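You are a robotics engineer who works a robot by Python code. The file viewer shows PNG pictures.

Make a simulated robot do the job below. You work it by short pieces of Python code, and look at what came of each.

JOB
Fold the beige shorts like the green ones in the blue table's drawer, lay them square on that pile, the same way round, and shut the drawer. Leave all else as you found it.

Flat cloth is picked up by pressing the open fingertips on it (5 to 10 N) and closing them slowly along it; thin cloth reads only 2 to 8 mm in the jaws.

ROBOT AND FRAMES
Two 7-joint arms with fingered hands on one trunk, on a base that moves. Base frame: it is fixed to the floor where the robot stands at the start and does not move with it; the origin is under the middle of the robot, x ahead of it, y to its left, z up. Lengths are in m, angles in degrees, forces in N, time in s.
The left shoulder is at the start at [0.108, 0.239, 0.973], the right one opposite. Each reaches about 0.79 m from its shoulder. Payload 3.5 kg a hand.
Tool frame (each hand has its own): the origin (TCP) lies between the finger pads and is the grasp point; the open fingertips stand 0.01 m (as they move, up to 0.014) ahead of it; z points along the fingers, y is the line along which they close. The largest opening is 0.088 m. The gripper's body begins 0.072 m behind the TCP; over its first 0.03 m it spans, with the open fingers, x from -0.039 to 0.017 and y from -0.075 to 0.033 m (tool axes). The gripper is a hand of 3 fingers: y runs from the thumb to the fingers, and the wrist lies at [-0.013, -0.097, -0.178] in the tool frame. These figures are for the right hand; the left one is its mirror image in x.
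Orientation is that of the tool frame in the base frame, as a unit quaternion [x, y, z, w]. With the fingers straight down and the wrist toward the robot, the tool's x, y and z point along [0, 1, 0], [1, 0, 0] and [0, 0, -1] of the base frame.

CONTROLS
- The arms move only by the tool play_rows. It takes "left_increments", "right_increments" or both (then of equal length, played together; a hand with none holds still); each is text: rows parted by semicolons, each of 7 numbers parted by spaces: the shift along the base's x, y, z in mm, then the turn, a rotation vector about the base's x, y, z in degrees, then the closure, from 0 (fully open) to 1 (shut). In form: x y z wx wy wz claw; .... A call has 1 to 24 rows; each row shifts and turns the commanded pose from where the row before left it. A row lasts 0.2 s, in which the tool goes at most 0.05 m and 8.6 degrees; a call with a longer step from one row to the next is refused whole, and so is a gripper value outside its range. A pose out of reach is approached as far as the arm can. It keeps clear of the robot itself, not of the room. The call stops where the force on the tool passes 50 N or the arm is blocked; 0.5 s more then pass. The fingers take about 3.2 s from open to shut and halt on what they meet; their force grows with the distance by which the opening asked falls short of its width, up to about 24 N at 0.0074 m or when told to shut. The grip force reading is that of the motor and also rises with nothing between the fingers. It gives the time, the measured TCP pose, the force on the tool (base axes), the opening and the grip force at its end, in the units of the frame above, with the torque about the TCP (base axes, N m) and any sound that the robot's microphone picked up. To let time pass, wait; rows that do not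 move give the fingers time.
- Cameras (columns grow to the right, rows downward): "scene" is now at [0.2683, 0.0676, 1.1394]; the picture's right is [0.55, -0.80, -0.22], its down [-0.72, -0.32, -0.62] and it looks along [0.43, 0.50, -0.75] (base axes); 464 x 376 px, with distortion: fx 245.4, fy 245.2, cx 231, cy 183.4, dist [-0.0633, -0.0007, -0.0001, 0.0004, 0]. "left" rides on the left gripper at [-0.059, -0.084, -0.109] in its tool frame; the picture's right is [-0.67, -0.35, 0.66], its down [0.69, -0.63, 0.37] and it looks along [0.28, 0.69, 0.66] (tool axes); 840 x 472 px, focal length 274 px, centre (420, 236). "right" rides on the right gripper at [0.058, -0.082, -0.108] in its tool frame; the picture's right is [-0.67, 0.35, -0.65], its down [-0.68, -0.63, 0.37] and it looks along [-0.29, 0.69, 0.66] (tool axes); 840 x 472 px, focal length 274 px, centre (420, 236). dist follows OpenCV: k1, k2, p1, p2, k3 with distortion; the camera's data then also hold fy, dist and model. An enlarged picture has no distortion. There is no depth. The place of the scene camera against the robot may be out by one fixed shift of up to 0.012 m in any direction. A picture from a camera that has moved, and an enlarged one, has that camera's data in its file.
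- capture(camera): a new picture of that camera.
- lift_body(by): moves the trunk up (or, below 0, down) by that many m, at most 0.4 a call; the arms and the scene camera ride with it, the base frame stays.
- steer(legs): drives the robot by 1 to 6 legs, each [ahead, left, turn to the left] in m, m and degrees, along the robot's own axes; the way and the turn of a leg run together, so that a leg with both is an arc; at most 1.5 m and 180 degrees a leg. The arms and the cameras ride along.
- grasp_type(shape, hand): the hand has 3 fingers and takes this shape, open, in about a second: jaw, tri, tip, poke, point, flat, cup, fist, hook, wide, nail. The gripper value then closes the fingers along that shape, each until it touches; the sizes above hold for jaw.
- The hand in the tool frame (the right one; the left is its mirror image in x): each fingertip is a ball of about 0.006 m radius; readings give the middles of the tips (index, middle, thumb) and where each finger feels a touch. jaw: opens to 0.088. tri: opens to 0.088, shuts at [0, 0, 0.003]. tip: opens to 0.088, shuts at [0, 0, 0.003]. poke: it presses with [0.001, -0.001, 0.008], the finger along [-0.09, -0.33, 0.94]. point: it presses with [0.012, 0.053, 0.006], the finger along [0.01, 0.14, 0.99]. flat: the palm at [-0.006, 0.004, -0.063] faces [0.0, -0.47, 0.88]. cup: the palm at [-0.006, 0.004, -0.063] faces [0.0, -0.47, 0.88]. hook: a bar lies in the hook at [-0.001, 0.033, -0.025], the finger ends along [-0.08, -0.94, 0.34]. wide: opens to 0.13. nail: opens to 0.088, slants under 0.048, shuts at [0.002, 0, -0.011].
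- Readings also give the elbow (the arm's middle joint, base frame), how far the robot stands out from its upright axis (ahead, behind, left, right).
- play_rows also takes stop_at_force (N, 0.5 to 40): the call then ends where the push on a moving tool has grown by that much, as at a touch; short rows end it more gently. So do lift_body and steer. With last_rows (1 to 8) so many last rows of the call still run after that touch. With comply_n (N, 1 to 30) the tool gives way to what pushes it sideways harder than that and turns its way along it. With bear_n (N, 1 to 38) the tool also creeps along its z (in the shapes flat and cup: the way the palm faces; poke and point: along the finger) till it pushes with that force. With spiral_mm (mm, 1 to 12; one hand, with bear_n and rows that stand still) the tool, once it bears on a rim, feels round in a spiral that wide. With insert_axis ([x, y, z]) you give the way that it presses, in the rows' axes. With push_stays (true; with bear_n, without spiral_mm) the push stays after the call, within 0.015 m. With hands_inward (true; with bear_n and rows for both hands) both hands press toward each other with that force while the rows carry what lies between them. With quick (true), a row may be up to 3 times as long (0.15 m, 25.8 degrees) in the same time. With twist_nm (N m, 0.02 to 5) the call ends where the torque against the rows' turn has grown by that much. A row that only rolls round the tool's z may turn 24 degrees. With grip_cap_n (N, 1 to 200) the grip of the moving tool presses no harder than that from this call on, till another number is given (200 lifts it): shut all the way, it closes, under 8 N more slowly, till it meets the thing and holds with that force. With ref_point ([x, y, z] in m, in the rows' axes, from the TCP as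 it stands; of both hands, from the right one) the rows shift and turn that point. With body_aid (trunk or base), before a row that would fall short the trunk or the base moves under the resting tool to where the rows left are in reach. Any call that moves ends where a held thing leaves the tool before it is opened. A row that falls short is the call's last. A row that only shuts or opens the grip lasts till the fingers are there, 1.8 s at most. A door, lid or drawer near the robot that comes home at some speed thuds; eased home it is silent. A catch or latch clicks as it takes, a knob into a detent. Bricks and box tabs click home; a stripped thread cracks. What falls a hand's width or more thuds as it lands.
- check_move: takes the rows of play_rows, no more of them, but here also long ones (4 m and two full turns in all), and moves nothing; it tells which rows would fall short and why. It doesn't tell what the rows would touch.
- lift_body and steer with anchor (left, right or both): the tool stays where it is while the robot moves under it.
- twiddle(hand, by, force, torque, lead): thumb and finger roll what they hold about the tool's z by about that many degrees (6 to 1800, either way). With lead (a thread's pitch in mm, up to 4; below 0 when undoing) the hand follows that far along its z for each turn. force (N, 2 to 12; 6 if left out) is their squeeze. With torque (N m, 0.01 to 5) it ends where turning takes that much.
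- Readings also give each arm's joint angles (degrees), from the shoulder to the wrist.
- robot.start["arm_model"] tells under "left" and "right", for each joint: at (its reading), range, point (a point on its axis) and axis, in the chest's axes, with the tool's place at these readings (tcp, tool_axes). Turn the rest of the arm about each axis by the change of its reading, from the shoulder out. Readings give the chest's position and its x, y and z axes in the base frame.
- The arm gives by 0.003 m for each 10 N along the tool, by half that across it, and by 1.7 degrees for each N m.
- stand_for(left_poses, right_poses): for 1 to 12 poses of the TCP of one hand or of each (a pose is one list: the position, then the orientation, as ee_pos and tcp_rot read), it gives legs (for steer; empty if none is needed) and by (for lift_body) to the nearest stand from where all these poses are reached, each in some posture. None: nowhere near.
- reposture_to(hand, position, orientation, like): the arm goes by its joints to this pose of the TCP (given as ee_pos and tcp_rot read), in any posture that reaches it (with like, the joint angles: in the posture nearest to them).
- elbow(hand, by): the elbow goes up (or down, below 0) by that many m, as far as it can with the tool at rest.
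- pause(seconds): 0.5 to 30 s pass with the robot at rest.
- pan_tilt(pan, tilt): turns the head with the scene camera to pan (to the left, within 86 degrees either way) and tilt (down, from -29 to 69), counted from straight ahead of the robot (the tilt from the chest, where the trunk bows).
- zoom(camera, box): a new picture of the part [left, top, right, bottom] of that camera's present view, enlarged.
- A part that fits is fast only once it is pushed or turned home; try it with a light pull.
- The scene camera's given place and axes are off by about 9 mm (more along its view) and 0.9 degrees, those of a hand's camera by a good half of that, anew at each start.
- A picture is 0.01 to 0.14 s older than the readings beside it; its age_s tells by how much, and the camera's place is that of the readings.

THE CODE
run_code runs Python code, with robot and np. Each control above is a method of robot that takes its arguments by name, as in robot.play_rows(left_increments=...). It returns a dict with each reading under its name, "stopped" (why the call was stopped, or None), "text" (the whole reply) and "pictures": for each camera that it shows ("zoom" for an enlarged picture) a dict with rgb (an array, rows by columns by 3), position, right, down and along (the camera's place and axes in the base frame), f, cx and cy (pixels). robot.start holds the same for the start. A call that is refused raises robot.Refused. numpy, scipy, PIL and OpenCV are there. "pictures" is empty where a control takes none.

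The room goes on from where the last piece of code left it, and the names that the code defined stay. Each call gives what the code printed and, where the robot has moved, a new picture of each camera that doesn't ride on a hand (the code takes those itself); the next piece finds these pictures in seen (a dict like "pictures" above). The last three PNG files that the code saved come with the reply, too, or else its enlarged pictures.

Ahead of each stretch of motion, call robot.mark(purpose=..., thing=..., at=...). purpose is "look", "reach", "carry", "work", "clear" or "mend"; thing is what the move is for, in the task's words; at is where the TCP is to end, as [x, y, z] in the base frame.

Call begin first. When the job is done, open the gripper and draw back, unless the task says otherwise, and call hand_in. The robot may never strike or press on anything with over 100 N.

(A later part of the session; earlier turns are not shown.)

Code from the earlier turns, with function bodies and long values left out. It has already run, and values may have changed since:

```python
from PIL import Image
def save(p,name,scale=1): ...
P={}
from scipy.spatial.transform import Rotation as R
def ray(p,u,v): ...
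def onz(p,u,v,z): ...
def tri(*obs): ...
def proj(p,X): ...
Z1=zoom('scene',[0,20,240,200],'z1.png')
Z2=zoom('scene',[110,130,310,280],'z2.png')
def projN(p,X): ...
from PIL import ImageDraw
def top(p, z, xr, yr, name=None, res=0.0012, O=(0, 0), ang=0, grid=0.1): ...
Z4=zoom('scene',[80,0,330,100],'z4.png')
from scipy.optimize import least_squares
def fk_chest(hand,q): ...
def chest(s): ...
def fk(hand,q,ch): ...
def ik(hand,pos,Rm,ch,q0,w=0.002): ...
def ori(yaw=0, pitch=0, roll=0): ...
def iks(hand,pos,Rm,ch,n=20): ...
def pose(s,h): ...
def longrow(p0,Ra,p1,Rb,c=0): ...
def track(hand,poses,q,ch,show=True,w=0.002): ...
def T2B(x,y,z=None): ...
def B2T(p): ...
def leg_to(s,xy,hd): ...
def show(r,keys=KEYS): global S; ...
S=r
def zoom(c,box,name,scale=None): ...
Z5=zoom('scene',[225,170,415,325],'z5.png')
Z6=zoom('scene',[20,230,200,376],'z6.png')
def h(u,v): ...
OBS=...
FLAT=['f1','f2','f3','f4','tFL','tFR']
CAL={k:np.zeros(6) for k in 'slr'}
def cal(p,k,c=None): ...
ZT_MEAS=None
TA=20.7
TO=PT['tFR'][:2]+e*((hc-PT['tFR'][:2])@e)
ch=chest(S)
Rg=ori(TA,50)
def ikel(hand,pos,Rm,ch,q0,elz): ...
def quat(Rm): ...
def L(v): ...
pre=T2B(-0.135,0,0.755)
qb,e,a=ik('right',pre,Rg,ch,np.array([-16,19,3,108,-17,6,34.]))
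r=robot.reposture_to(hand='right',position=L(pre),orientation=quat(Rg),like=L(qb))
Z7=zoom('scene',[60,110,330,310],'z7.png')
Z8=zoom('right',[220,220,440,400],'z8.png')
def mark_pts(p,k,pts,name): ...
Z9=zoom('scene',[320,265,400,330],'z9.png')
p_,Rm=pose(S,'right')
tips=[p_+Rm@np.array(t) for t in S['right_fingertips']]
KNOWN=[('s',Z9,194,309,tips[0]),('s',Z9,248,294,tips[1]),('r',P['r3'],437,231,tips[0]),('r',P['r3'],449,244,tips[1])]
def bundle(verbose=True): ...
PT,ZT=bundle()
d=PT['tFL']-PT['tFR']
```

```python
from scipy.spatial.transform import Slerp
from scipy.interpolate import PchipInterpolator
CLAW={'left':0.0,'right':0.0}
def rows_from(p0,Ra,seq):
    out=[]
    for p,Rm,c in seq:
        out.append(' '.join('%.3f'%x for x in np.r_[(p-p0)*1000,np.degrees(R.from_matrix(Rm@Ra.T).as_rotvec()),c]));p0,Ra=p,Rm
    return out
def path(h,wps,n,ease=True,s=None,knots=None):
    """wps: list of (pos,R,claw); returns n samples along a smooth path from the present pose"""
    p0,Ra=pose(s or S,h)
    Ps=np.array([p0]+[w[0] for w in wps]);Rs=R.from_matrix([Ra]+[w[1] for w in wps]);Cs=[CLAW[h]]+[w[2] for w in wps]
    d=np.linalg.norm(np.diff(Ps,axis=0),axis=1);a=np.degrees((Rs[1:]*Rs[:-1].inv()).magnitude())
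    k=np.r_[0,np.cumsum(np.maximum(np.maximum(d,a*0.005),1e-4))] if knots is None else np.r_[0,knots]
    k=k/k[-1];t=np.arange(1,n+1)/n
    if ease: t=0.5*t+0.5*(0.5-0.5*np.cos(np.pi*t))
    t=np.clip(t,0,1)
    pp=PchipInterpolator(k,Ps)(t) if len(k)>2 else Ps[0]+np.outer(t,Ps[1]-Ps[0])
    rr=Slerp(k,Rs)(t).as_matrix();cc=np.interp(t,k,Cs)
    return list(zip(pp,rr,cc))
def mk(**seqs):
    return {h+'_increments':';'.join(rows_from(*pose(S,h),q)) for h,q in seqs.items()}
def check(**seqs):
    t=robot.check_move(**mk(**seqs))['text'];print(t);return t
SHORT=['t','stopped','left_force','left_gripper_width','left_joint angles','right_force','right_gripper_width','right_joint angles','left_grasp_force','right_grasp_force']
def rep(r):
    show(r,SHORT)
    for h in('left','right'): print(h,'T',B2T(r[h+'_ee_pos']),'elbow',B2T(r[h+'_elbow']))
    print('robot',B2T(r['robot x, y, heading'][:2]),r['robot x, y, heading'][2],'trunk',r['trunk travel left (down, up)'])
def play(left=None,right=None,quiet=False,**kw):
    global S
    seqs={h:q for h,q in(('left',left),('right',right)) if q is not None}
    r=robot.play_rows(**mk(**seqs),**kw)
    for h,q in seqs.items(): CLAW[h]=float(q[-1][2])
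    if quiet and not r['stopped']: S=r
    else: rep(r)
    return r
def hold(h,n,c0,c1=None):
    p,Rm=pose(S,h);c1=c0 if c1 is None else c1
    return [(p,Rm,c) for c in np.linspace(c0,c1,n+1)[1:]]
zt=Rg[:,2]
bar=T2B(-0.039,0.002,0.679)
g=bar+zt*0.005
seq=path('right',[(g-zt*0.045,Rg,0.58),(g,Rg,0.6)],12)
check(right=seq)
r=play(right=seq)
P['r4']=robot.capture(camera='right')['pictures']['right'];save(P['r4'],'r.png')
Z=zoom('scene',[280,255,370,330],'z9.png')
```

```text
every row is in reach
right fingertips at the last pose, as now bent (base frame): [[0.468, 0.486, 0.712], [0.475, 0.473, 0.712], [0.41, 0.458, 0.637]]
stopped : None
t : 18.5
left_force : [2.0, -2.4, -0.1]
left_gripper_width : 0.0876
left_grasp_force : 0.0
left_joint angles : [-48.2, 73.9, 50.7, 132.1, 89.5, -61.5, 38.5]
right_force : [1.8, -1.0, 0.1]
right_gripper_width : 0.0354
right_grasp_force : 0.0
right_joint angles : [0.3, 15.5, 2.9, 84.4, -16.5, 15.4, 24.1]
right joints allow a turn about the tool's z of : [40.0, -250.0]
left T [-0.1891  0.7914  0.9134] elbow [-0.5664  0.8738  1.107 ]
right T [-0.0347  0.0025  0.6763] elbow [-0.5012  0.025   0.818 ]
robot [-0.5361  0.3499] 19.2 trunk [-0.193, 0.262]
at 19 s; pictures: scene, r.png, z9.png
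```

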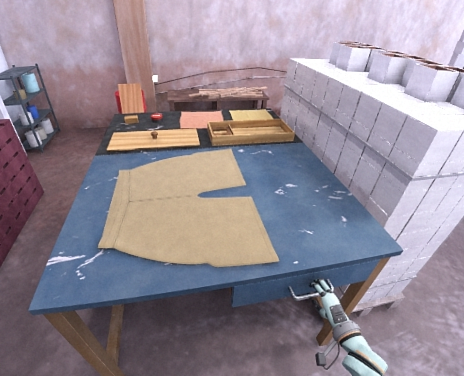

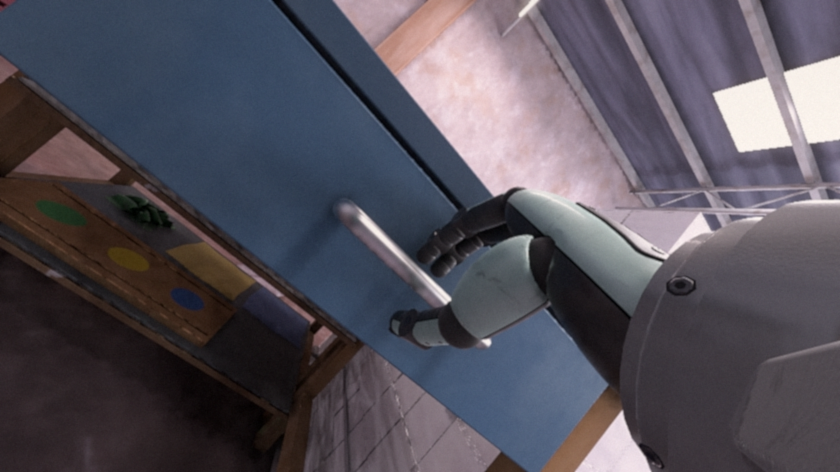

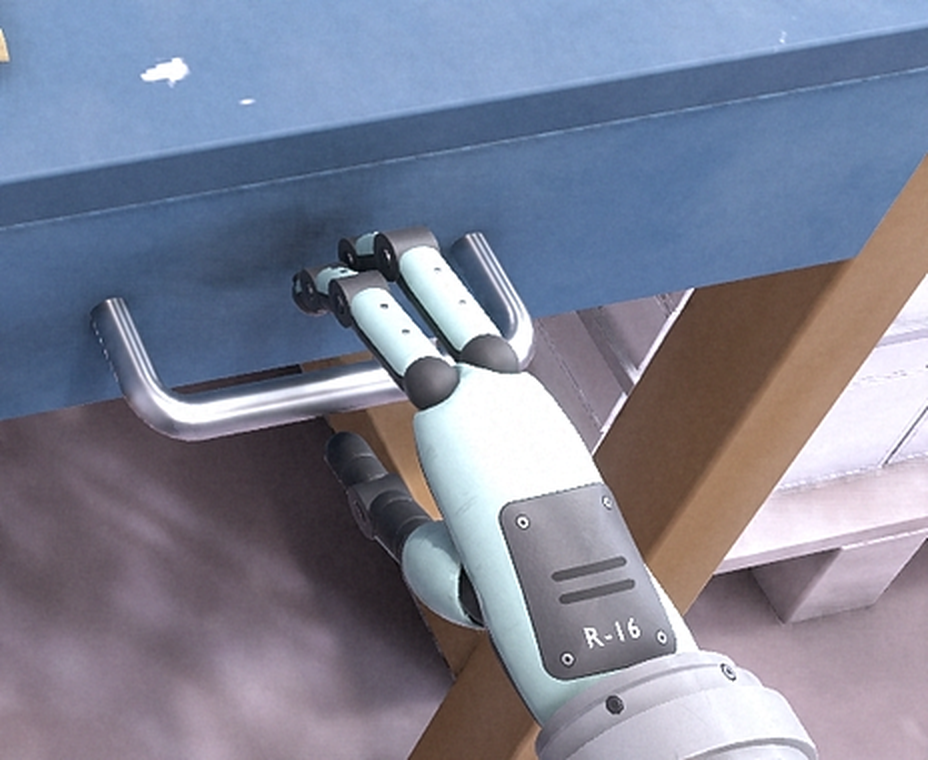

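```python
X,e=tri((cal(P['r4'],'r'),346,213),(cal(Z,'s'),163,408));p_,Rm=pose(S,'right');print(B2T(X),e,Rm.T@(X-p_))
print(S['right_fingertips'])
for t in S['right_fingertips']: print(proj(cal(P['r4'],'r'),p_+Rm@np.array(t)),proj(cal(Z,'s'),p_+Rm@np.array(t)))
r=play(right=hold('right',2,1.0));print(r['right_fingertips'])
P['r5']=robot.capture(camera='right')['pictures']['right'];save(P['r5'],'r.png')
Z=zoom('scene',[280,255,370,330],'z9.png')
```

```text
[-0.0353  0.0597  0.6781] [0.00048039524142417665, 0.00048039524142418473] [ 0.0572  0.0011 -0.0014]
[[0.0044, 0.0226, 0.003], [-0.0099, 0.0243, 0.0025], [-0.0014, -0.0241, 0.0016]]
[423.0351 255.8069] [311.7303 297.9317]
[438.9489 268.3217] [355.8436 284.8066]
[401.7929 322.6034] [349.3372 456.4698]
stopped : None
t : 20.7
left_force : [1.5, -1.5, -0.6]
left_mean force : [1.83, -2.19, -0.32]
left_gripper_width : 0.0876
left_grasp_force : 0.1
left_joint angles : [-48.3, 73.7, 50.9, 132.2, 89.6, -61.5, 38.5]
right_force : [7.1, 2.1, 0.2]
right_mean force : [3.38, -0.27, 0.14]
right_gripper_width : 0.0009
right_grasp_force : 23.7
right_touch : [[0.0061, 0.0041, -0.004], [-0.0111, 0.0023, -0.001], [0.0005, -0.0048, -0.0046]]
right_joint angles : [0.5, 15.5, 2.9, 83.8, -16.5, 15.7, 24.0]
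right joints allow a turn about the tool's z of : [40.0, -250.0]
left T [-0.1886  0.7911  0.9134] elbow [-0.5677  0.8732  1.106 ]
right T [-0.0329  0.0025  0.6736] elbow [-0.5     0.0256  0.817 ]
robot [-0.536   0.3498] 19.2 trunk [-0.193, 0.262]
[[0.005, 0.0037, 0.0031], [-0.0107, 0.0038, 0.0016], [-0.0005, -0.0063, 0.0011]]
at 21 s; pictures: scene, r.png, z9.png
```

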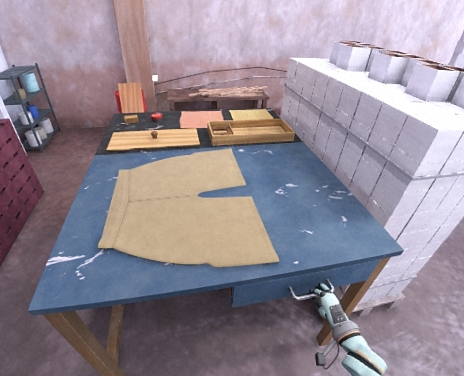

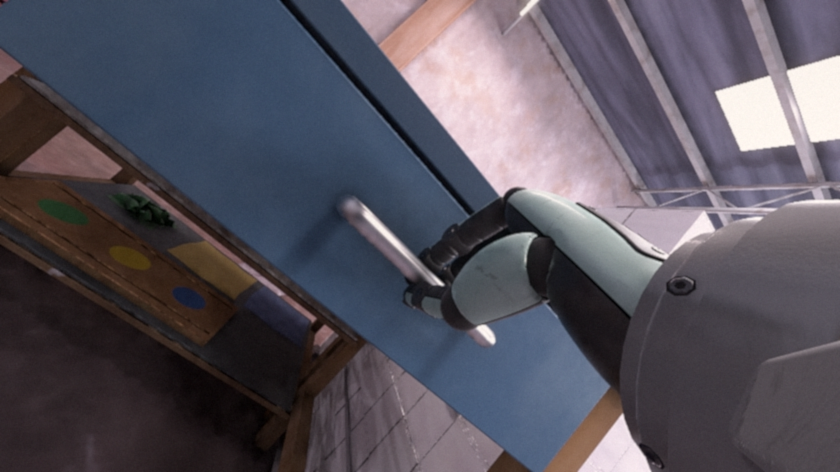

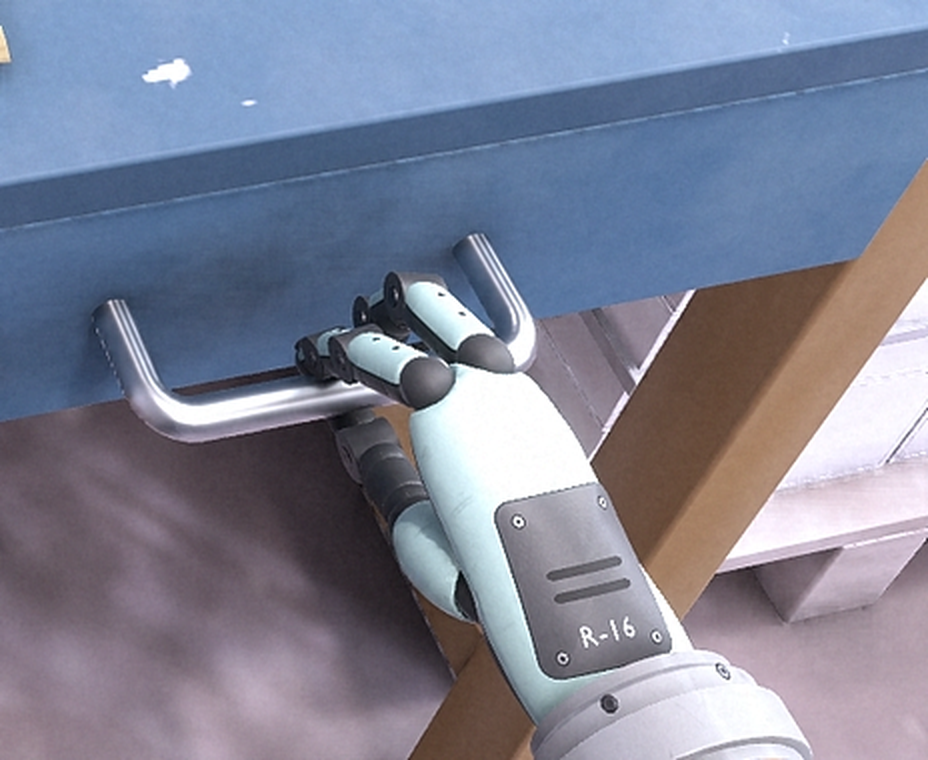

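```python
robot.mark(purpose="work",thing="drawer",at=L(T2B(-0.37,0.002,0.674)))
p_,Rm=pose(S,'right');ex=np.array([np.cos(np.radians(20.9)),np.sin(np.radians(20.9)),0]);ey=np.array([-ex[1],ex[0],0]);ez=np.array([0,0,1.])
st=np.cumsum([3,4,6,9,12,15,17,18,18,18,18,17,15,12,10,8])/1000
seq=[(p_-ex*s,Rm,1.0) for s in st]
check(right=seq)
r=play(right=seq,comply_n=8)
Z=zoom('scene',[210,230,420,376],'z9.png')
```

```text
every row is in reach
right fingertips at the last pose, as now bent (base frame): [[0.255, 0.404, 0.677], [0.26, 0.389, 0.678], [0.249, 0.396, 0.67]]
stopped : None
t : 24.4
left_force : [1.5, -1.2, 0.3]
left_gripper_width : 0.0876
left_grasp_force : 0.0
left_joint angles : [-48.2, 73.9, 50.7, 132.1, 89.5, -61.5, 38.5]
right_force : [9.6, 5.6, 0.3]
right_gripper_width : 0.0002
right_grasp_force : 24.0
right_touch : [[0.0051, 0.0055, -0.003], [-0.0108, 0.0032, -0.001], [-0.001, -0.0058, -0.0042]]
right_joint angles : [-30.8, 13.5, 3.4, 101.0, -18.5, 32.3, 17.2]
right joints allow a turn about the tool's z of : [40.0, -120.0]
left T [-0.1884  0.7913  0.9133] elbow [-0.5664  0.8738  1.107 ]
right T [-0.2315  0.0018  0.6737] elbow [-0.6629  0.0497  0.874 ]
robot [-0.536   0.3498] 19.2 trunk [-0.193, 0.262]
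at 24 s; pictures: scene, z9.png
```

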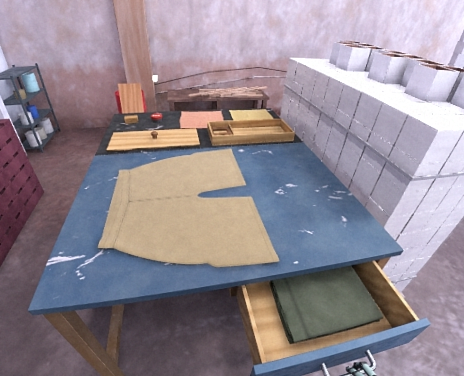

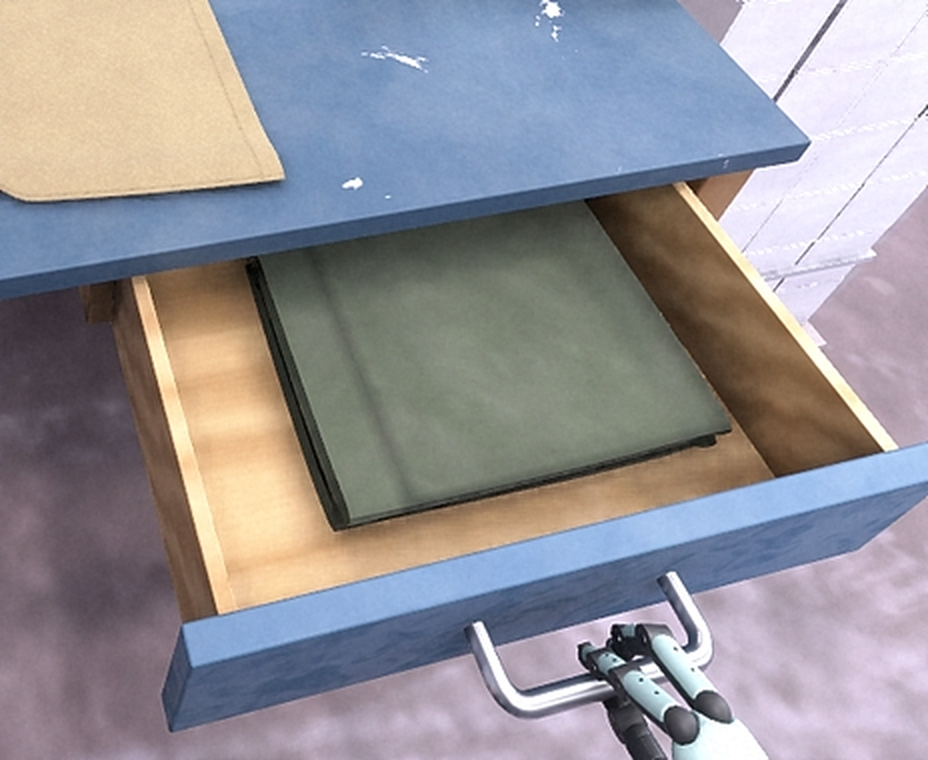

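```python
p_,Rm=pose(S,'right')
st=np.cumsum([8]*22)/1000
seq=[(p_-ex*s,Rm,1.0) for s in st]
check(right=seq)
r=play(right=seq,comply_n=8,stop_at_force=9)
print(r['text'][:300])
Z=zoom('scene',[210,230,420,376],'z9.png')
```

```text
every row is in reach
right fingertips at the last pose, as now bent (base frame): [[0.092, 0.341, 0.677], [0.096, 0.325, 0.677], [0.084, 0.333, 0.67]]
stopped : stopped in row 22 (right hand): the force on the tool changed by as much as was asked; the commanded pose now lies on the row's line, as far along as the tool got
t : 31.8
left_force : [2.4, -1.3, 0.7]
left_gripper_width : 0.0876
left_grasp_force : 0.2
left_joint angles : [-48.2, 74.0, 50.6, 132.0, 89.5, -61.4, 38.6]
right_force : [6.8, 2.3, -0.2]
right_gripper_width : 0.0002
right_grasp_force : 23.7
right_touch : [[0.0049, 0.0066, -0.0051], [-0.0113, 0.0028, -0.0034], [0.0001, -0.0048, -0.0049]]
right_joint angles : [-50.1, 12.8, 3.5, 96.4, -23.2, 60.5, 5.8]
right joints allow a turn about the tool's z of : [50.0, -130.0]
the trunk leant on something, up to 22 N : 
stopped in row 22 (right hand) : the force on the tool changed by as much as was asked; the commanded pose now lies on the row's line, as far along as the tool got
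left T [-0.1893  0.7911  0.9134] elbow [-0.5655  0.8735  1.107 ]
right T [-0.3962  0.0013  0.6726] elbow [-0.7382  0.0739  0.948 ]
robot [-0.5361  0.3498] 19.2 trunk [-0.193, 0.262]
t: 31.8
left_ee_pos: [0.016, 1.1529, 0.9134]
left_tcp_rot: [0.582, 0.813, -0.001, 0.001]
left_force: [2.4, -1.3, 0.7]
left_torque: [0.24, 0.22, 0.0]
left_gripper_width: 0.0876
left_grasp_force: 0.2
left_shape: jaw
left_fingertips: [[-0.0053, 0.0484, 0.0022], [0.0088, 0.0495, 0.002], [0.0001, -0.0497
at 32 s; pictures: scene, z9.png
```

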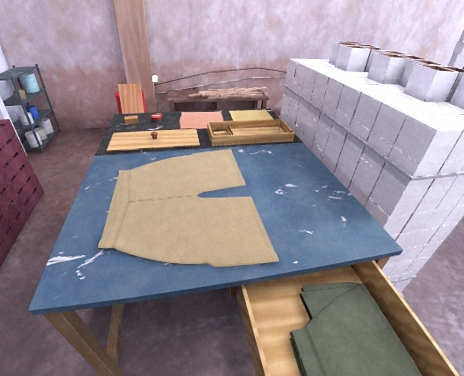

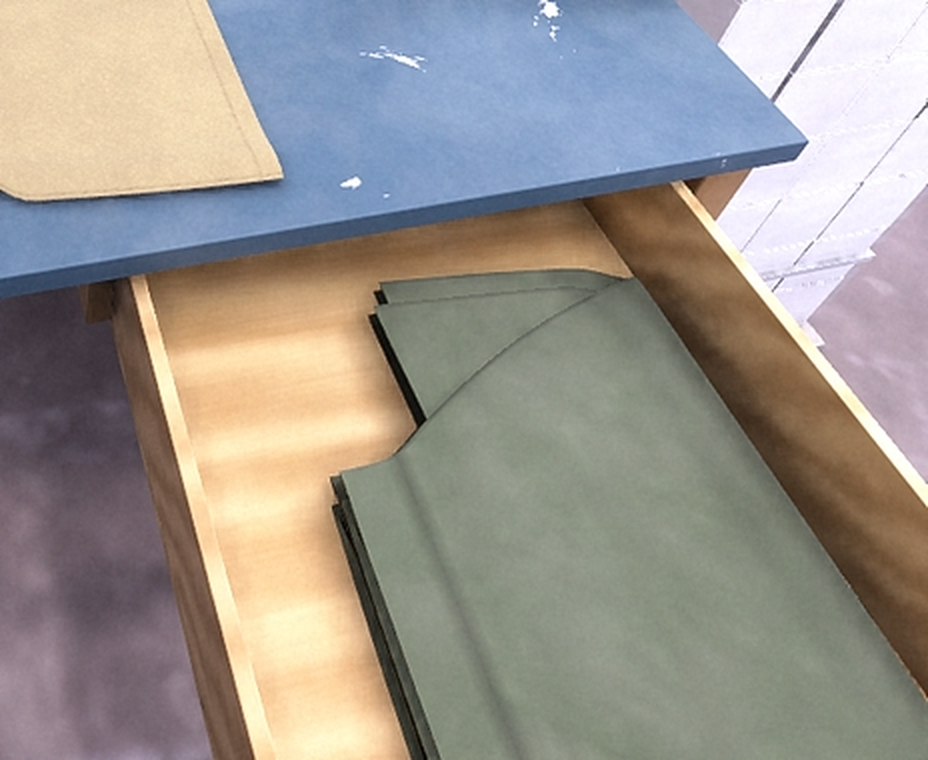

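```python
robot.mark(purpose="look",thing="green shorts in the drawer",at=L(S['right_ee_pos']))
r=robot.pan_tilt(pan=-42,tilt=55);rep(r)
P['s6']=robot.capture(camera='scene')['pictures']['scene'];save(P['s6'],'s.png',2)
P['r6']=robot.capture(camera='right')['pictures']['right'];save(P['r6'],'r.png')
```

```text
stopped : None
t : 33.2
left_force : [2.2, -1.1, 0.9]
left_gripper_width : 0.0876
left_grasp_force : 0.2
left_joint angles : [-48.2, 74.0, 50.6, 132.1, 89.5, -61.4, 38.6]
right_force : [6.8, 1.7, -0.1]
right_gripper_width : 0.0002
right_grasp_force : 24.0
right_touch : [[0.0046, 0.0065, -0.0057], [-0.0114, 0.0029, -0.0035], [-0.0001, -0.0053, -0.0047]]
right_joint angles : [-50.1, 12.8, 3.5, 96.4, -23.2, 60.5, 5.8]
left T [-0.1893  0.7914  0.9134] elbow [-0.5664  0.8738  1.107 ]
right T [-0.3962  0.0014  0.6726] elbow [-0.7382  0.0739  0.948 ]
robot [-0.536   0.3498] 19.2 trunk [-0.193, 0.262]
at 33 s; pictures: scene, s.png, r.png
```

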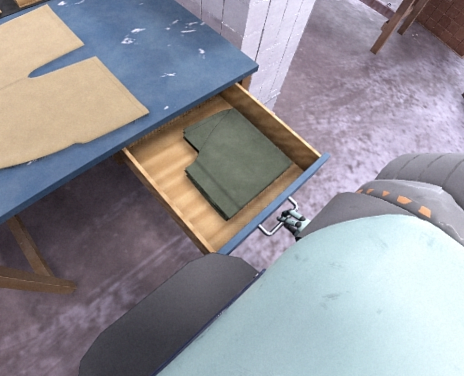

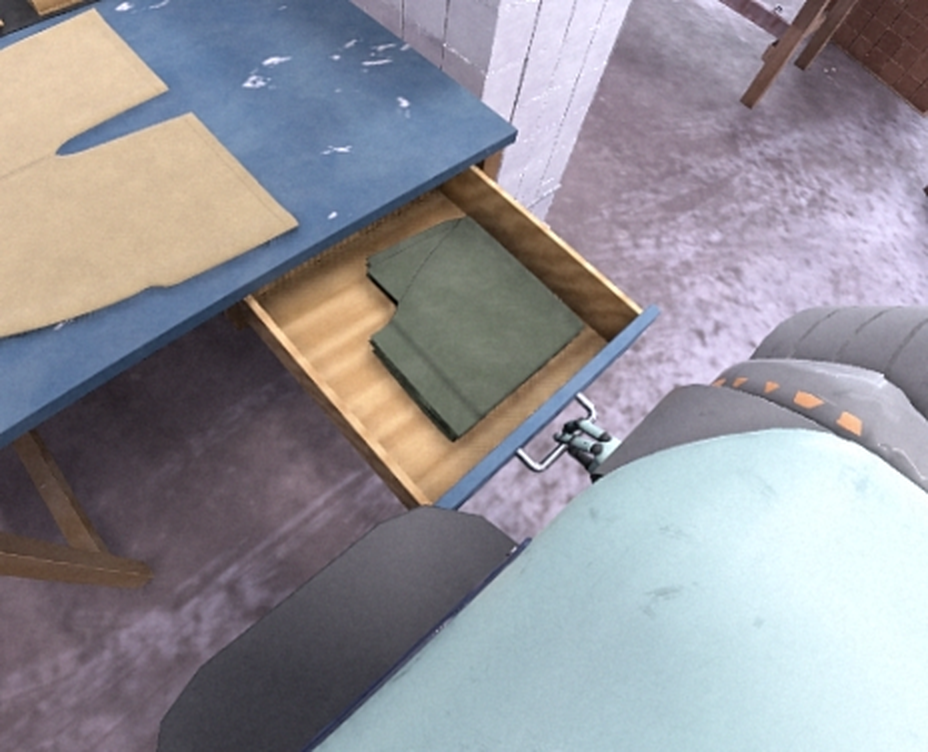

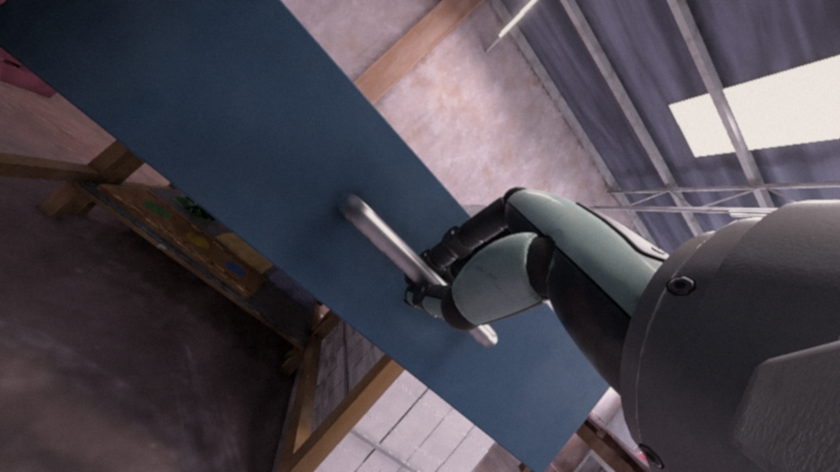

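```python
Z10=zoom('scene',[170,100,305,228],'z10.png')
Z11=zoom('scene',[175,115,250,190],'z11.png')
Z12=zoom('scene',[180,160,255,230],'z12.png')
```

```text
at 33 s; pictures: z10.png, z11.png, z12.png
```

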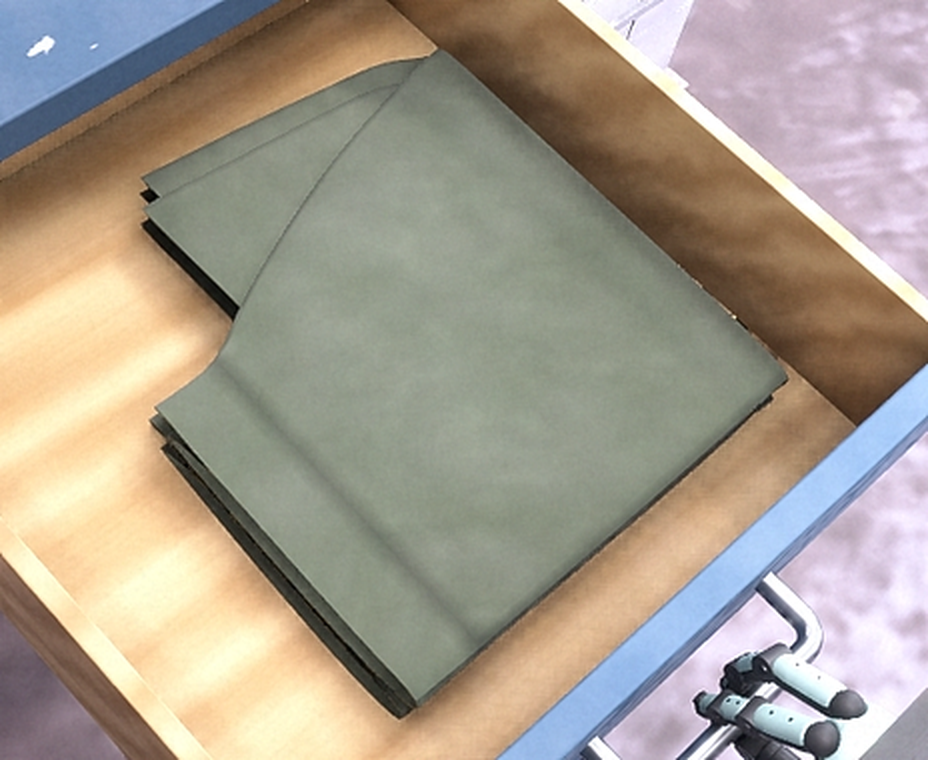

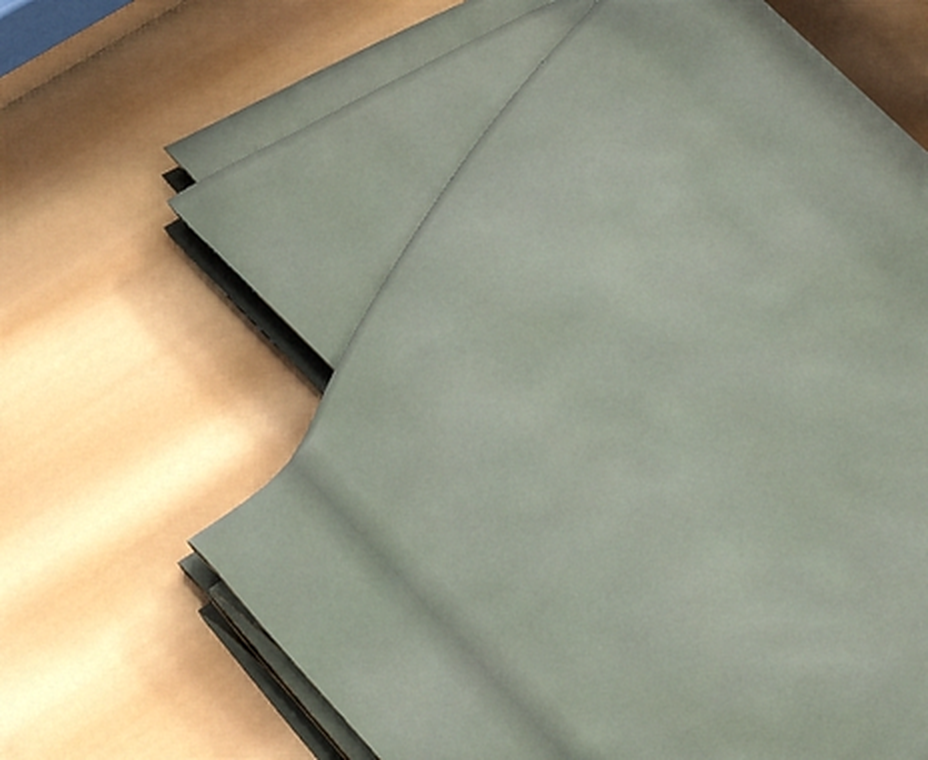

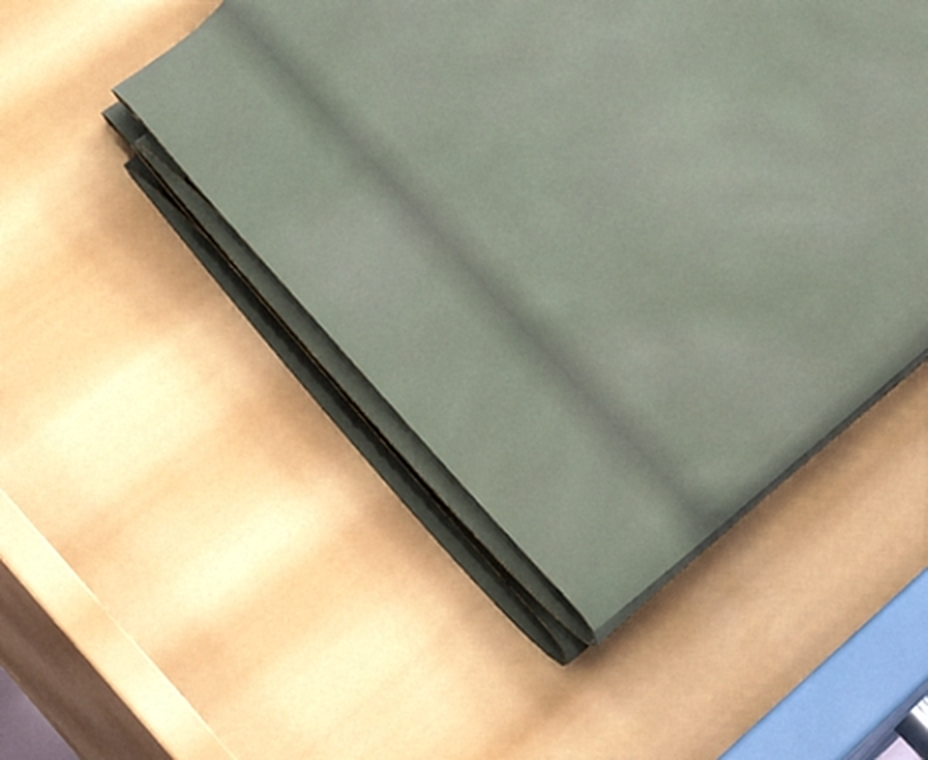

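```python
Zprev=Z
for n,a,b in [('waist outer corner top',(341,474),(157,407)),('hem corner top',(377,306),(145,208)),('hem corner low',(380,282),(143,178)),('fold far corner',(636,277),(440,48)),('band notch',(396,456),(221,352))]:
    X,e=tri((cal(Zprev,'s'),*a),(cal(Z10,'s'),*b));print(n,B2T(X),e)
# drawer geometry
p=cal(P['s6'],'s')
for n,uv,z in [('front top R',(657,310),0.735),('handle L',(540,467),0.679),('handle R',(594,412),0.679),('f1',(332,215),0.757),('tFR',(517,131),0.757)]:
    print(n,B2T(onz(p,*h(*uv),z)))
a=top(cal(Z10,'s'),0.65,(-0.42,0.06),(-0.28,0.28),'t1.png',res=0.0006,O=TO,ang=TA,grid=0.05)
a=top(p,0.72,(-0.45,0.1),(-0.32,0.32),'t2.png',res=0.0008,O=TO,ang=TA,grid=0.05)
```

```text
waist outer corner top [-0.1217  0.1058  0.6886] [0.0005631805884470436, 0.0005631805884471533]
hem corner top [-0.0242  0.0362  0.6785] [0.001586120213703699, 0.0015861202137034387]
hem corner low [-0.0031  0.0216  0.669 ] [0.0013102649653849215, 0.0013102649653849389]
fold far corner [-0.0425 -0.1472  0.6913] [0.001966293083789375, 0.0019662930837893965]
band notch [-0.1177  0.0668  0.6884] [0.0015822644668211396, 0.0015822644668210244]
front top R [-0.3542 -0.2143  0.735 ]
handle L [-0.3961  0.0554  0.679 ]
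handle R [-0.3938 -0.0572  0.679 ]
f1 [0.0265 0.0536 0.757 ]
tFR [ 0.0024 -0.2849  0.757 ]
at 33 s; pictures: t1.png, t2.png
```

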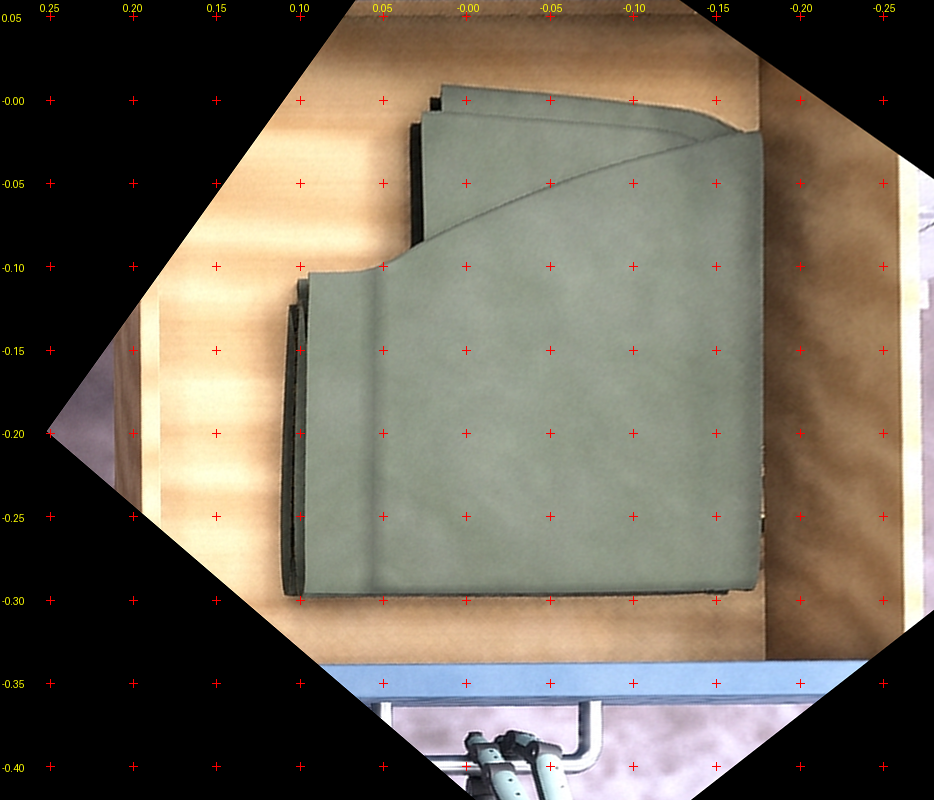

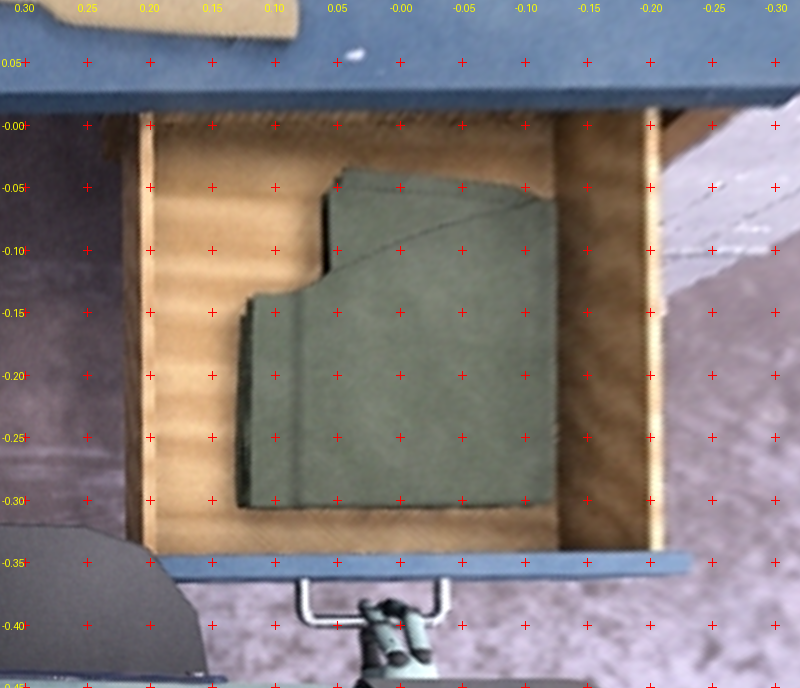

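```python
import re
# pile: near corners seen with the drawer at 0.2 m and at 0.363 m
pa=dict(cal(Zprev,'s'));pa['position']=pa['position']-ex*0.1647
for n,a,b in [('near-left top',(346,517),(417,700)),('near-right top',(731,431),(788,378)),('near-left bottom',(337,529),(401,717)),('near-right low',(716,442),(773,398)),('floor corner R',(777,477),(858,426))]:
    X,e=tri((pa,*a),(cal(Z10,'s'),*b));print(n,B2T(X),e)
def RB(x,y,z,s=None):
    X,Y,H=(s or S)['robot x, y, heading'];c,sn=np.cos(np.radians(H)),np.sin(np.radians(H));return np.array([X+c*x-sn*y,Y+sn*x+c*y,z])
H=S['robot x, y, heading'][2]
p0,Ra=pose(S,'left')
for z in [0.9,0.8,0.72,0.65,0.58,0.5]:
  for y in [0.0,0.1]:
    Rm=ori(H-90,25)
    a=RB(0.40,0.25,z);b=RB(0.40,y,z)
    d=RB(-0.02,0,0)-RB(0,0,0)
    rows=[longrow(p0,Ra,a,ori(H-45,25)),longrow(a,ori(H-45,25),b,Rm)]+["%.2f %.2f 0 0 0 0 0"%(d[0]*1000,d[1]*1000)]*17
    t=robot.check_move(left_increments=';'.join(rows))['text'].split('\n')[0]
    print(z,y,t[28:190])
```

```text
near-left top [-0.2948  0.0958  0.6456] [4.411854804987979e-05, 4.411854804995042e-05]
near-right top [-0.2904 -0.1876  0.6311] [0.00111394894048485, 0.0011139489404848948]
near-left bottom [-0.2931  0.0984  0.6239] [0.0018330014933892406, 0.0018330014933891445]
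near-right low [-0.2921 -0.1784  0.6222] [0.0015654644431333836, 0.0015654644431333767]
floor corner R [-0.3415 -0.1358  0.7103] [0.0014749938360384036, 0.0014749938360383516]
0.9 0.0 row 9, 10, 11, 12, 13, 14, 15, 16, 17, 18, 19 (row 9: joint 4 at its end (1 is at the shoulder); short by 0.015 m and 0.0 degrees; no clear posture reaches the la
0.9 0.1 row 9, 10, 11, 12, 13, 14, 15, 16, 17, 18, 19 (row 9: joint 4 at its end (1 is at the shoulder); short by 0.02 m and 0.0 degrees; the last pose is in reach with t
0.8 0.0 row 14, 15, 16, 17, 18, 19 (row 14: the arm would meet the robot's body; short by 0.008 m and 0.0 degrees; no clear posture reaches the last pose from here; it do
0.8 0.1 row 13, 14, 15, 16, 17, 18, 19 (row 13: joint 4 at its end (1 is at the shoulder); short by 0.016 m and 0.0 degrees; no clear posture reaches the last pose from h
0.72 0.0 row 14, 15, 16, 17, 18, 19 (row 14: the arm would meet the robot's body; short by 0.011 m and 0.0 degrees; no clear posture reaches the last pose from here; it do
0.72 0.1 row 14, 15, 16, 17, 18, 19 (row 14: the arm would meet the robot's body; short by 0.011 m and 0.0 degrees; the last pose is in reach with the trunk moved by -0.05
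0.65 0.0 row 12, 13, 14, 15, 16, 17, 18, 19 (row 12: the arm would meet the robot's body; short by 0.018 m and 0.0 degrees; no clear posture reaches the last pose from her
0.65 0.1 row 13, 14, 15, 16, 17, 18, 19 (row 13: the arm would meet the robot's body; short by 0.013 m and 0.0 degrees; no clear posture reaches the last pose from here; i
0.58 0.0 row 11, 12, 13, 14, 15, 16, 17, 18, 19 (row 11: the arm would meet the robot's body; short by 0.019 m and 0.0 degrees; no clear posture reaches the last pose from
0.58 0.1 row 13, 14, 15, 16, 17, 18, 19 (row 13: the arm would meet the robot's body; short by 0.005 m and 0.0 degrees; no clear posture reaches the last pose from here; i
0.5 0.0 row 2, 11, 12, 13, 14, 15, 16, 17, 18, 19 (row 2: the arm is stretched; short by 0.009 m and 2.0 degrees; no clear posture reaches the last pose from here; it doe
0.5 0.1 row 13, 14, 15, 16, 17, 18, 19 (row 13: the arm would meet the robot's body; short by 0.005 m and 0.0 degrees; no clear posture reaches the last pose from here; i
at 33 s; pictures: scene
```

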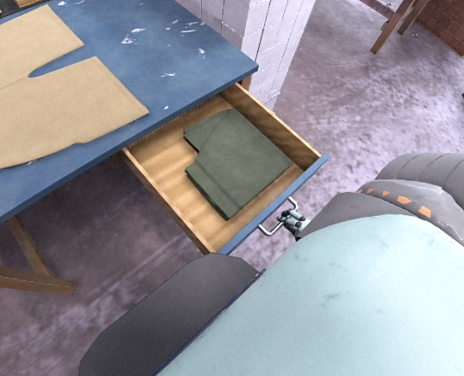

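```python
p0,Ra=pose(S,'left')
for z in [0.72,0.62,0.55]:
  for x in [0.2,0.12,0.04]:
    Rm=ori(H,20)
    a=RB(x,0.40,z)
    d=RB(0,-0.02,0)-RB(0,0,0)
    rows=[longrow(p0,Ra,a,Rm)]+["%.2f %.2f 0 0 0 0 0"%(d[0]*1000,d[1]*1000)]*17
    t=robot.check_move(left_increments=';'.join(rows))['text'].split('\n')[0]
    m=re.search(r'\(row (\d+): (.*?); short by ([\d.]+)',t)
    print(z,x,(0.40-0.02*(int(m[1])-1)+float(m[3]),m[2]) if m else t)
Z13=zoom('scene',[100,10,280,150],'z13.png')
Z14=zoom('scene',[230,130,350,250],'z14.png')
```

```text
0.72 0.2 (0.18000000000000002, "the arm would meet the robot's body")
0.72 0.12 (0.32100000000000006, "the arm would meet the robot's body")
0.72 0.04 (0.385, "the arm would meet the robot's body")
0.62 0.2 (0.24000000000000002, "the arm would meet the robot's body")
0.62 0.12 (0.24000000000000002, "the arm would meet the robot's body")
0.62 0.04 (0.24000000000000002, "the arm would meet the robot's body")
0.55 0.2 (0.24400000000000002, "the arm would meet the robot's body")
0.55 0.12 (0.24400000000000002, "the arm would meet the robot's body")
0.55 0.04 (0.24400000000000002, "the arm would meet the robot's body")
at 33 s; pictures: scene, z13.png, z14.png
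```

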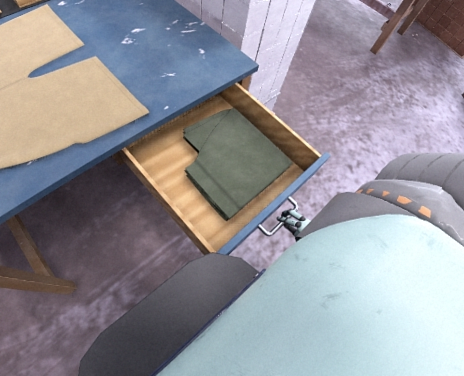

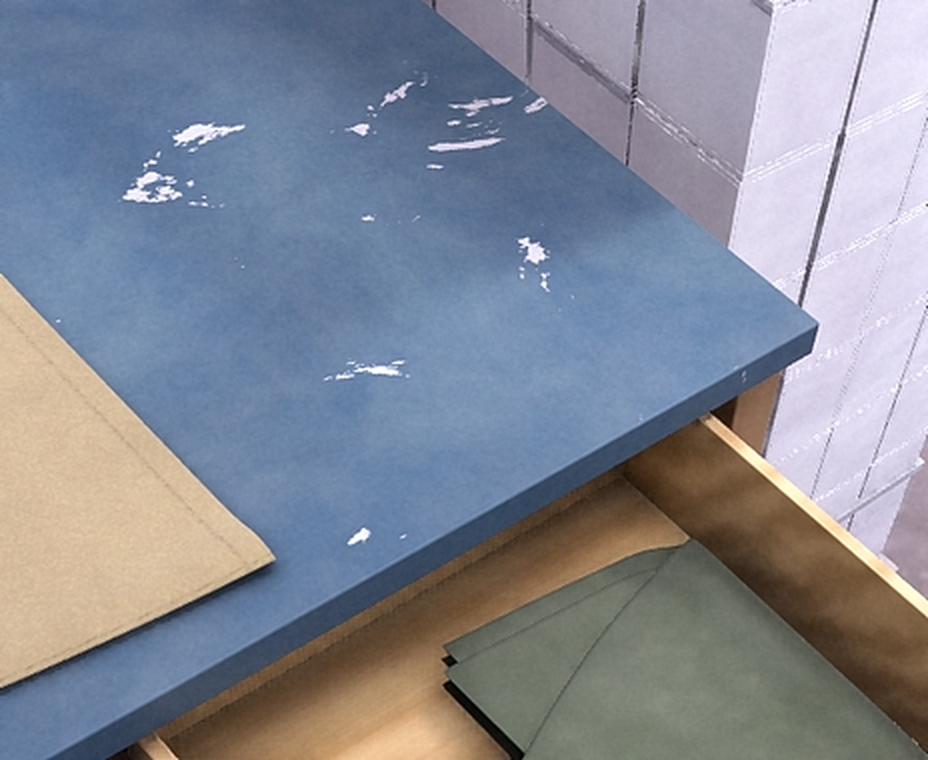

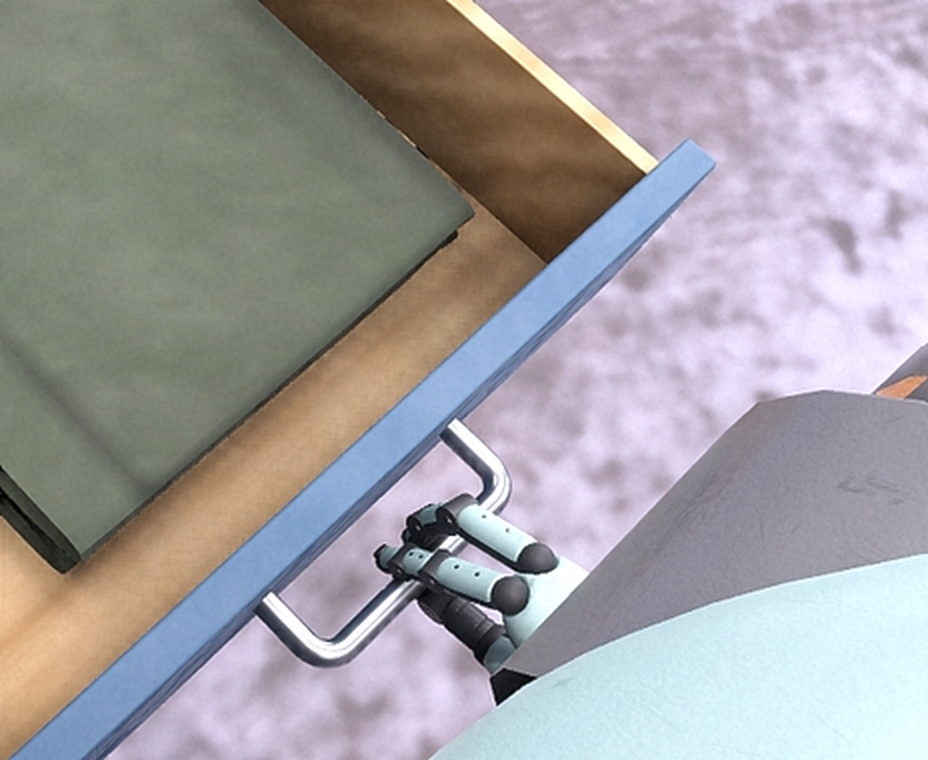

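```python
for p in [P['scene'],P['s2'],P['s3'],Z1,Z2,Z4]: p['H']=0.1
for p in [P['s4'],P['s5'],P['s6'],Z5,Z6,Z7,Z9,Zprev,Z10,Z11,Z12,Z13,Z14]: p['H']=19.2
CAL['s']=np.r_[CAL['s'][:6],0,0,0]
def cal(p,k,c=None):
    c=CAL[k] if c is None else c
    M=np.array([p['right'],p['down'],p['along']]).T;M2=M@R.from_rotvec(c[:3]).as_matrix()
    q=dict(p);q['position']=np.array(p['position'])+M@c[3:6];q['right'],q['down'],q['along']=M2.T
    if k=='s': q['position']=q['position']+R.from_euler('z',p.get('H',S['robot x, y, heading'][2]),degrees=True).apply(c[6:9])
    return q
OBS['f1'].append(('s',Z13,359,537));OBS['f2'].append(('s',Z13,533,249));OBS['f3'].append(('s',Z13,200,133));OBS['f4'].append(('s',Z13,464,146));OBS['tFR'].append(('s',Z13,818,325));OBS['hem'].append(('s',Z13,274,560))
p_,Rm=pose(S,'right');tp=[p_+Rm@np.array(t) for t in S['right_fingertips']]
KNOWN.append(('s',Z14,385,557,tp[0]))
def bundle(verbose=True):
    names=list(OBS);X0=np.array([tri(*[(cal(o[1],o[0]),o[2],o[3]) for o in OBS[n]])[0] for n in names])
    sp=lambda x:{'s':x[0:9],'l':x[9:15],'r':x[15:21]}
    def f(x,v=False):
        C=sp(x);X=x[22:].reshape(-1,3);res=[]
        for n,Xn in zip(names,X):
            e=[]
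            for k,p,u,vv in OBS[n]:
                e+=list((proj(cal(p,k,C[k]),Xn)-(u,vv))/p['f']/0.003)
            if v: print(n,B2T(Xn),np.round(e,1))
            res+=e
            if n in FLAT: res.append((Xn[2]-x[21])/0.0007)
            if n=='foot': res.append(Xn[2]/0.005)
        for k,p,u,vv,Xk in KNOWN:
            e=(proj(cal(p,k,C[k]),Xk)-(u,vv))/p['f']*np.linalg.norm(Xk-p['position'])/0.0012;res+=list(e)
            if v: print('known',k,e)
        for k,a,b in(('s',.009,.007),('l',.005,.003),('r',.005,.003)): res+=list(C[k][:3]/a)+list(C[k][3:]/b)
        if ZT_MEAS: res.append((x[21]-ZT_MEAS)/0.001)
        return np.array(res)
    s=least_squares(f,np.r_[CAL['s'],CAL['l'],CAL['r'],0.755,X0.ravel()],loss='soft_l1');f(s.x,verbose)
    for k,v in sp(s.x).items(): CAL[k]=v;print(k,np.degrees(CAL[k][:3]),CAL[k][3:])
    print('table z',s.x[21]);return dict(zip(names,s.x[22:].reshape(-1,3))),s.x[21]
PT,ZT=bundle()
pa=dict(cal(Zprev,'s'));pa['position']=pa['position']-ex*0.1647
for n,a,b in [('near-left top',(346,517),(417,700)),('near-right top',(731,431),(788,378)),('near-left bottom',(337,529),(401,717)),('near-right low',(716,442),(773,398))]:
    X,e=tri((pa,*a),(cal(Z10,'s'),*b));print(n,B2T(X),e)
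for n,a,b in [('waist outer corner top',(341,474),(157,407)),('hem corner top',(377,306),(145,208)),('hem corner low',(380,282),(143,178)),('fold far corner',(636,277),(440,48)),('band notch',(396,456),(221,352))]:
    X,e=tri((cal(Zprev,'s'),*a),(cal(Z10,'s'),*b));print(n,B2T(X),e)
```

```text
hLb [-0.006   0.0637  0.6799] [-0.1 -0.6  0.6 -0.2 -0.6  0.2  1.  -0.2  0.   0.5 -0.1 -0.2]
hRb [-0.0047 -0.0563  0.6792] [-0.3 -0.3  1.8  0.2 -0.5 -0.1 -0.2 -0.5  0.1  0.4  0.8 -0.3 -0.3 -0.6]
hLc [-0.0408  0.0605  0.6793] [-0.8 -0.4  1.2  0.2  0.  -0.3 -0.1 -1.5 -0.1  0.6  0.4 -0. ]
hRc [-0.0388 -0.054   0.6785] [ 0.1 -0.8 -0.8  0.1  0.7 -1.  -1.1  1.9  0.3  0.5 -0.3  0.1  0.7 -0.6]
f1 [0.0182 0.0528 0.7592] [ 0.5 -0.2  0.1  0.  -0.4  0.3 -0.6  0.1  0.7  0.2 -0.2  0.1 -0.1  0.4]
f2 [ 0.1487 -0.1774  0.759 ] [ 0.8  0.4 -1.1  0.  -0.4  1.5 -0.6 -0.1  0.5 -0.1 -0.5  0.6]
f3 [ 0.3534 -0.0715  0.7586] [-0.3 -0.3  0.6 -0.1 -0.8 -0.1  0.4  0. ]
f4 [ 0.2578 -0.2104  0.7586] [-0.3  0.2  0.1 -0.   0.1 -0.7]
dLR [-0.0033 -0.2207  0.6226] [-0.3 -0.6 -0.3  0.8 -0.5  0.1  0.3 -0.5  1.2 -0.1  0.4  0.3  0.5 -0.9]
dLL [-0.0069  0.2264  0.6234] [ 0.6  0.7 -2.8 -0.4 -0.2  0.3]
tFL [-0.007   0.7084  0.7586] [-0.3 -1.2 -0.1  0.4 -0.9 -0.1]
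tFR [-0.0044 -0.2905  0.7581] [-0.2 -0.3 -0.2 -0.5  1.7 -0.   0.2 -0.6]
hem [0.027  0.0993 0.7661] [-0.1 -0.6 -1.5  1.   1.3  0.2 -1.  -0.1 -0.2 -0.4]
hemi [0.3026 0.1011 0.7664] [-0.1  0.  -1.4 -0.8  0.6  1.6]
wn [0.1459 0.5768 0.7758] [ 1.8 -0.5 -0.1  1.2 -0.4  1.  -0.4  0.3]
wf [0.5245 0.5786 0.7727] [ 0.4 -0.5  0.2  0.1 -0.1  0.   0.1  0.8]
foot [ 0.017  -0.2612 -0.0058] [-1.3 -1.3  0.8 -2.9 -0.8 -1.2  0.8 -0.2  0.3  1.7]
known s [0.7447 0.8136]
known s [-0.3592  0.4482]
known r [-0.0584  0.0497]
known r [-0.6267 -0.663 ]
known s [-0.0569  0.2993]
s [-1.0325  0.3001 -0.5409] [-0.006   0.0068  0.0069 -0.0053  0.0006  0.0053]
l [ 0.0852  0.2769 -0.7857] [0.003  0.0034 0.0066]
r [ 0.2496 -0.1934 -0.0299] [-0.0023 -0.0012 -0.0148]
table z 0.7587085379906223
near-left top [-0.3031  0.1025  0.6652] [0.0010812408021116326, 0.0010812408021118323]
near-right top [-0.3005 -0.1691  0.6551] [5.8377477646604994e-05, 5.8377477646747384e-05]
near-left bottom [-0.301   0.1046  0.6425] [0.0006961359398872868, 0.0006961359398870745]
near-right low [-0.3019 -0.1607  0.6457] [0.00036409432929218003, 0.0003640943292920536]
waist outer corner top [-0.115   0.0967  0.6629] [0.00014889310442709348, 0.00014889310442703523]
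hem corner top [-0.0141  0.0244  0.654 ] [0.0005664531149078677, 0.0005664531149078665]
hem corner low [0.0075 0.0095 0.6448] [0.00020293637685249216, 0.00020293637685233617]
fold far corner [-0.0326 -0.1682  0.6647] [0.0004473525115689249, 0.000447352511569]
band notch [-0.1117  0.0568  0.6646] [0.002504868304533329, 0.002504868304533171]
at 33 s; pictures: none, as the robot has not moved
```

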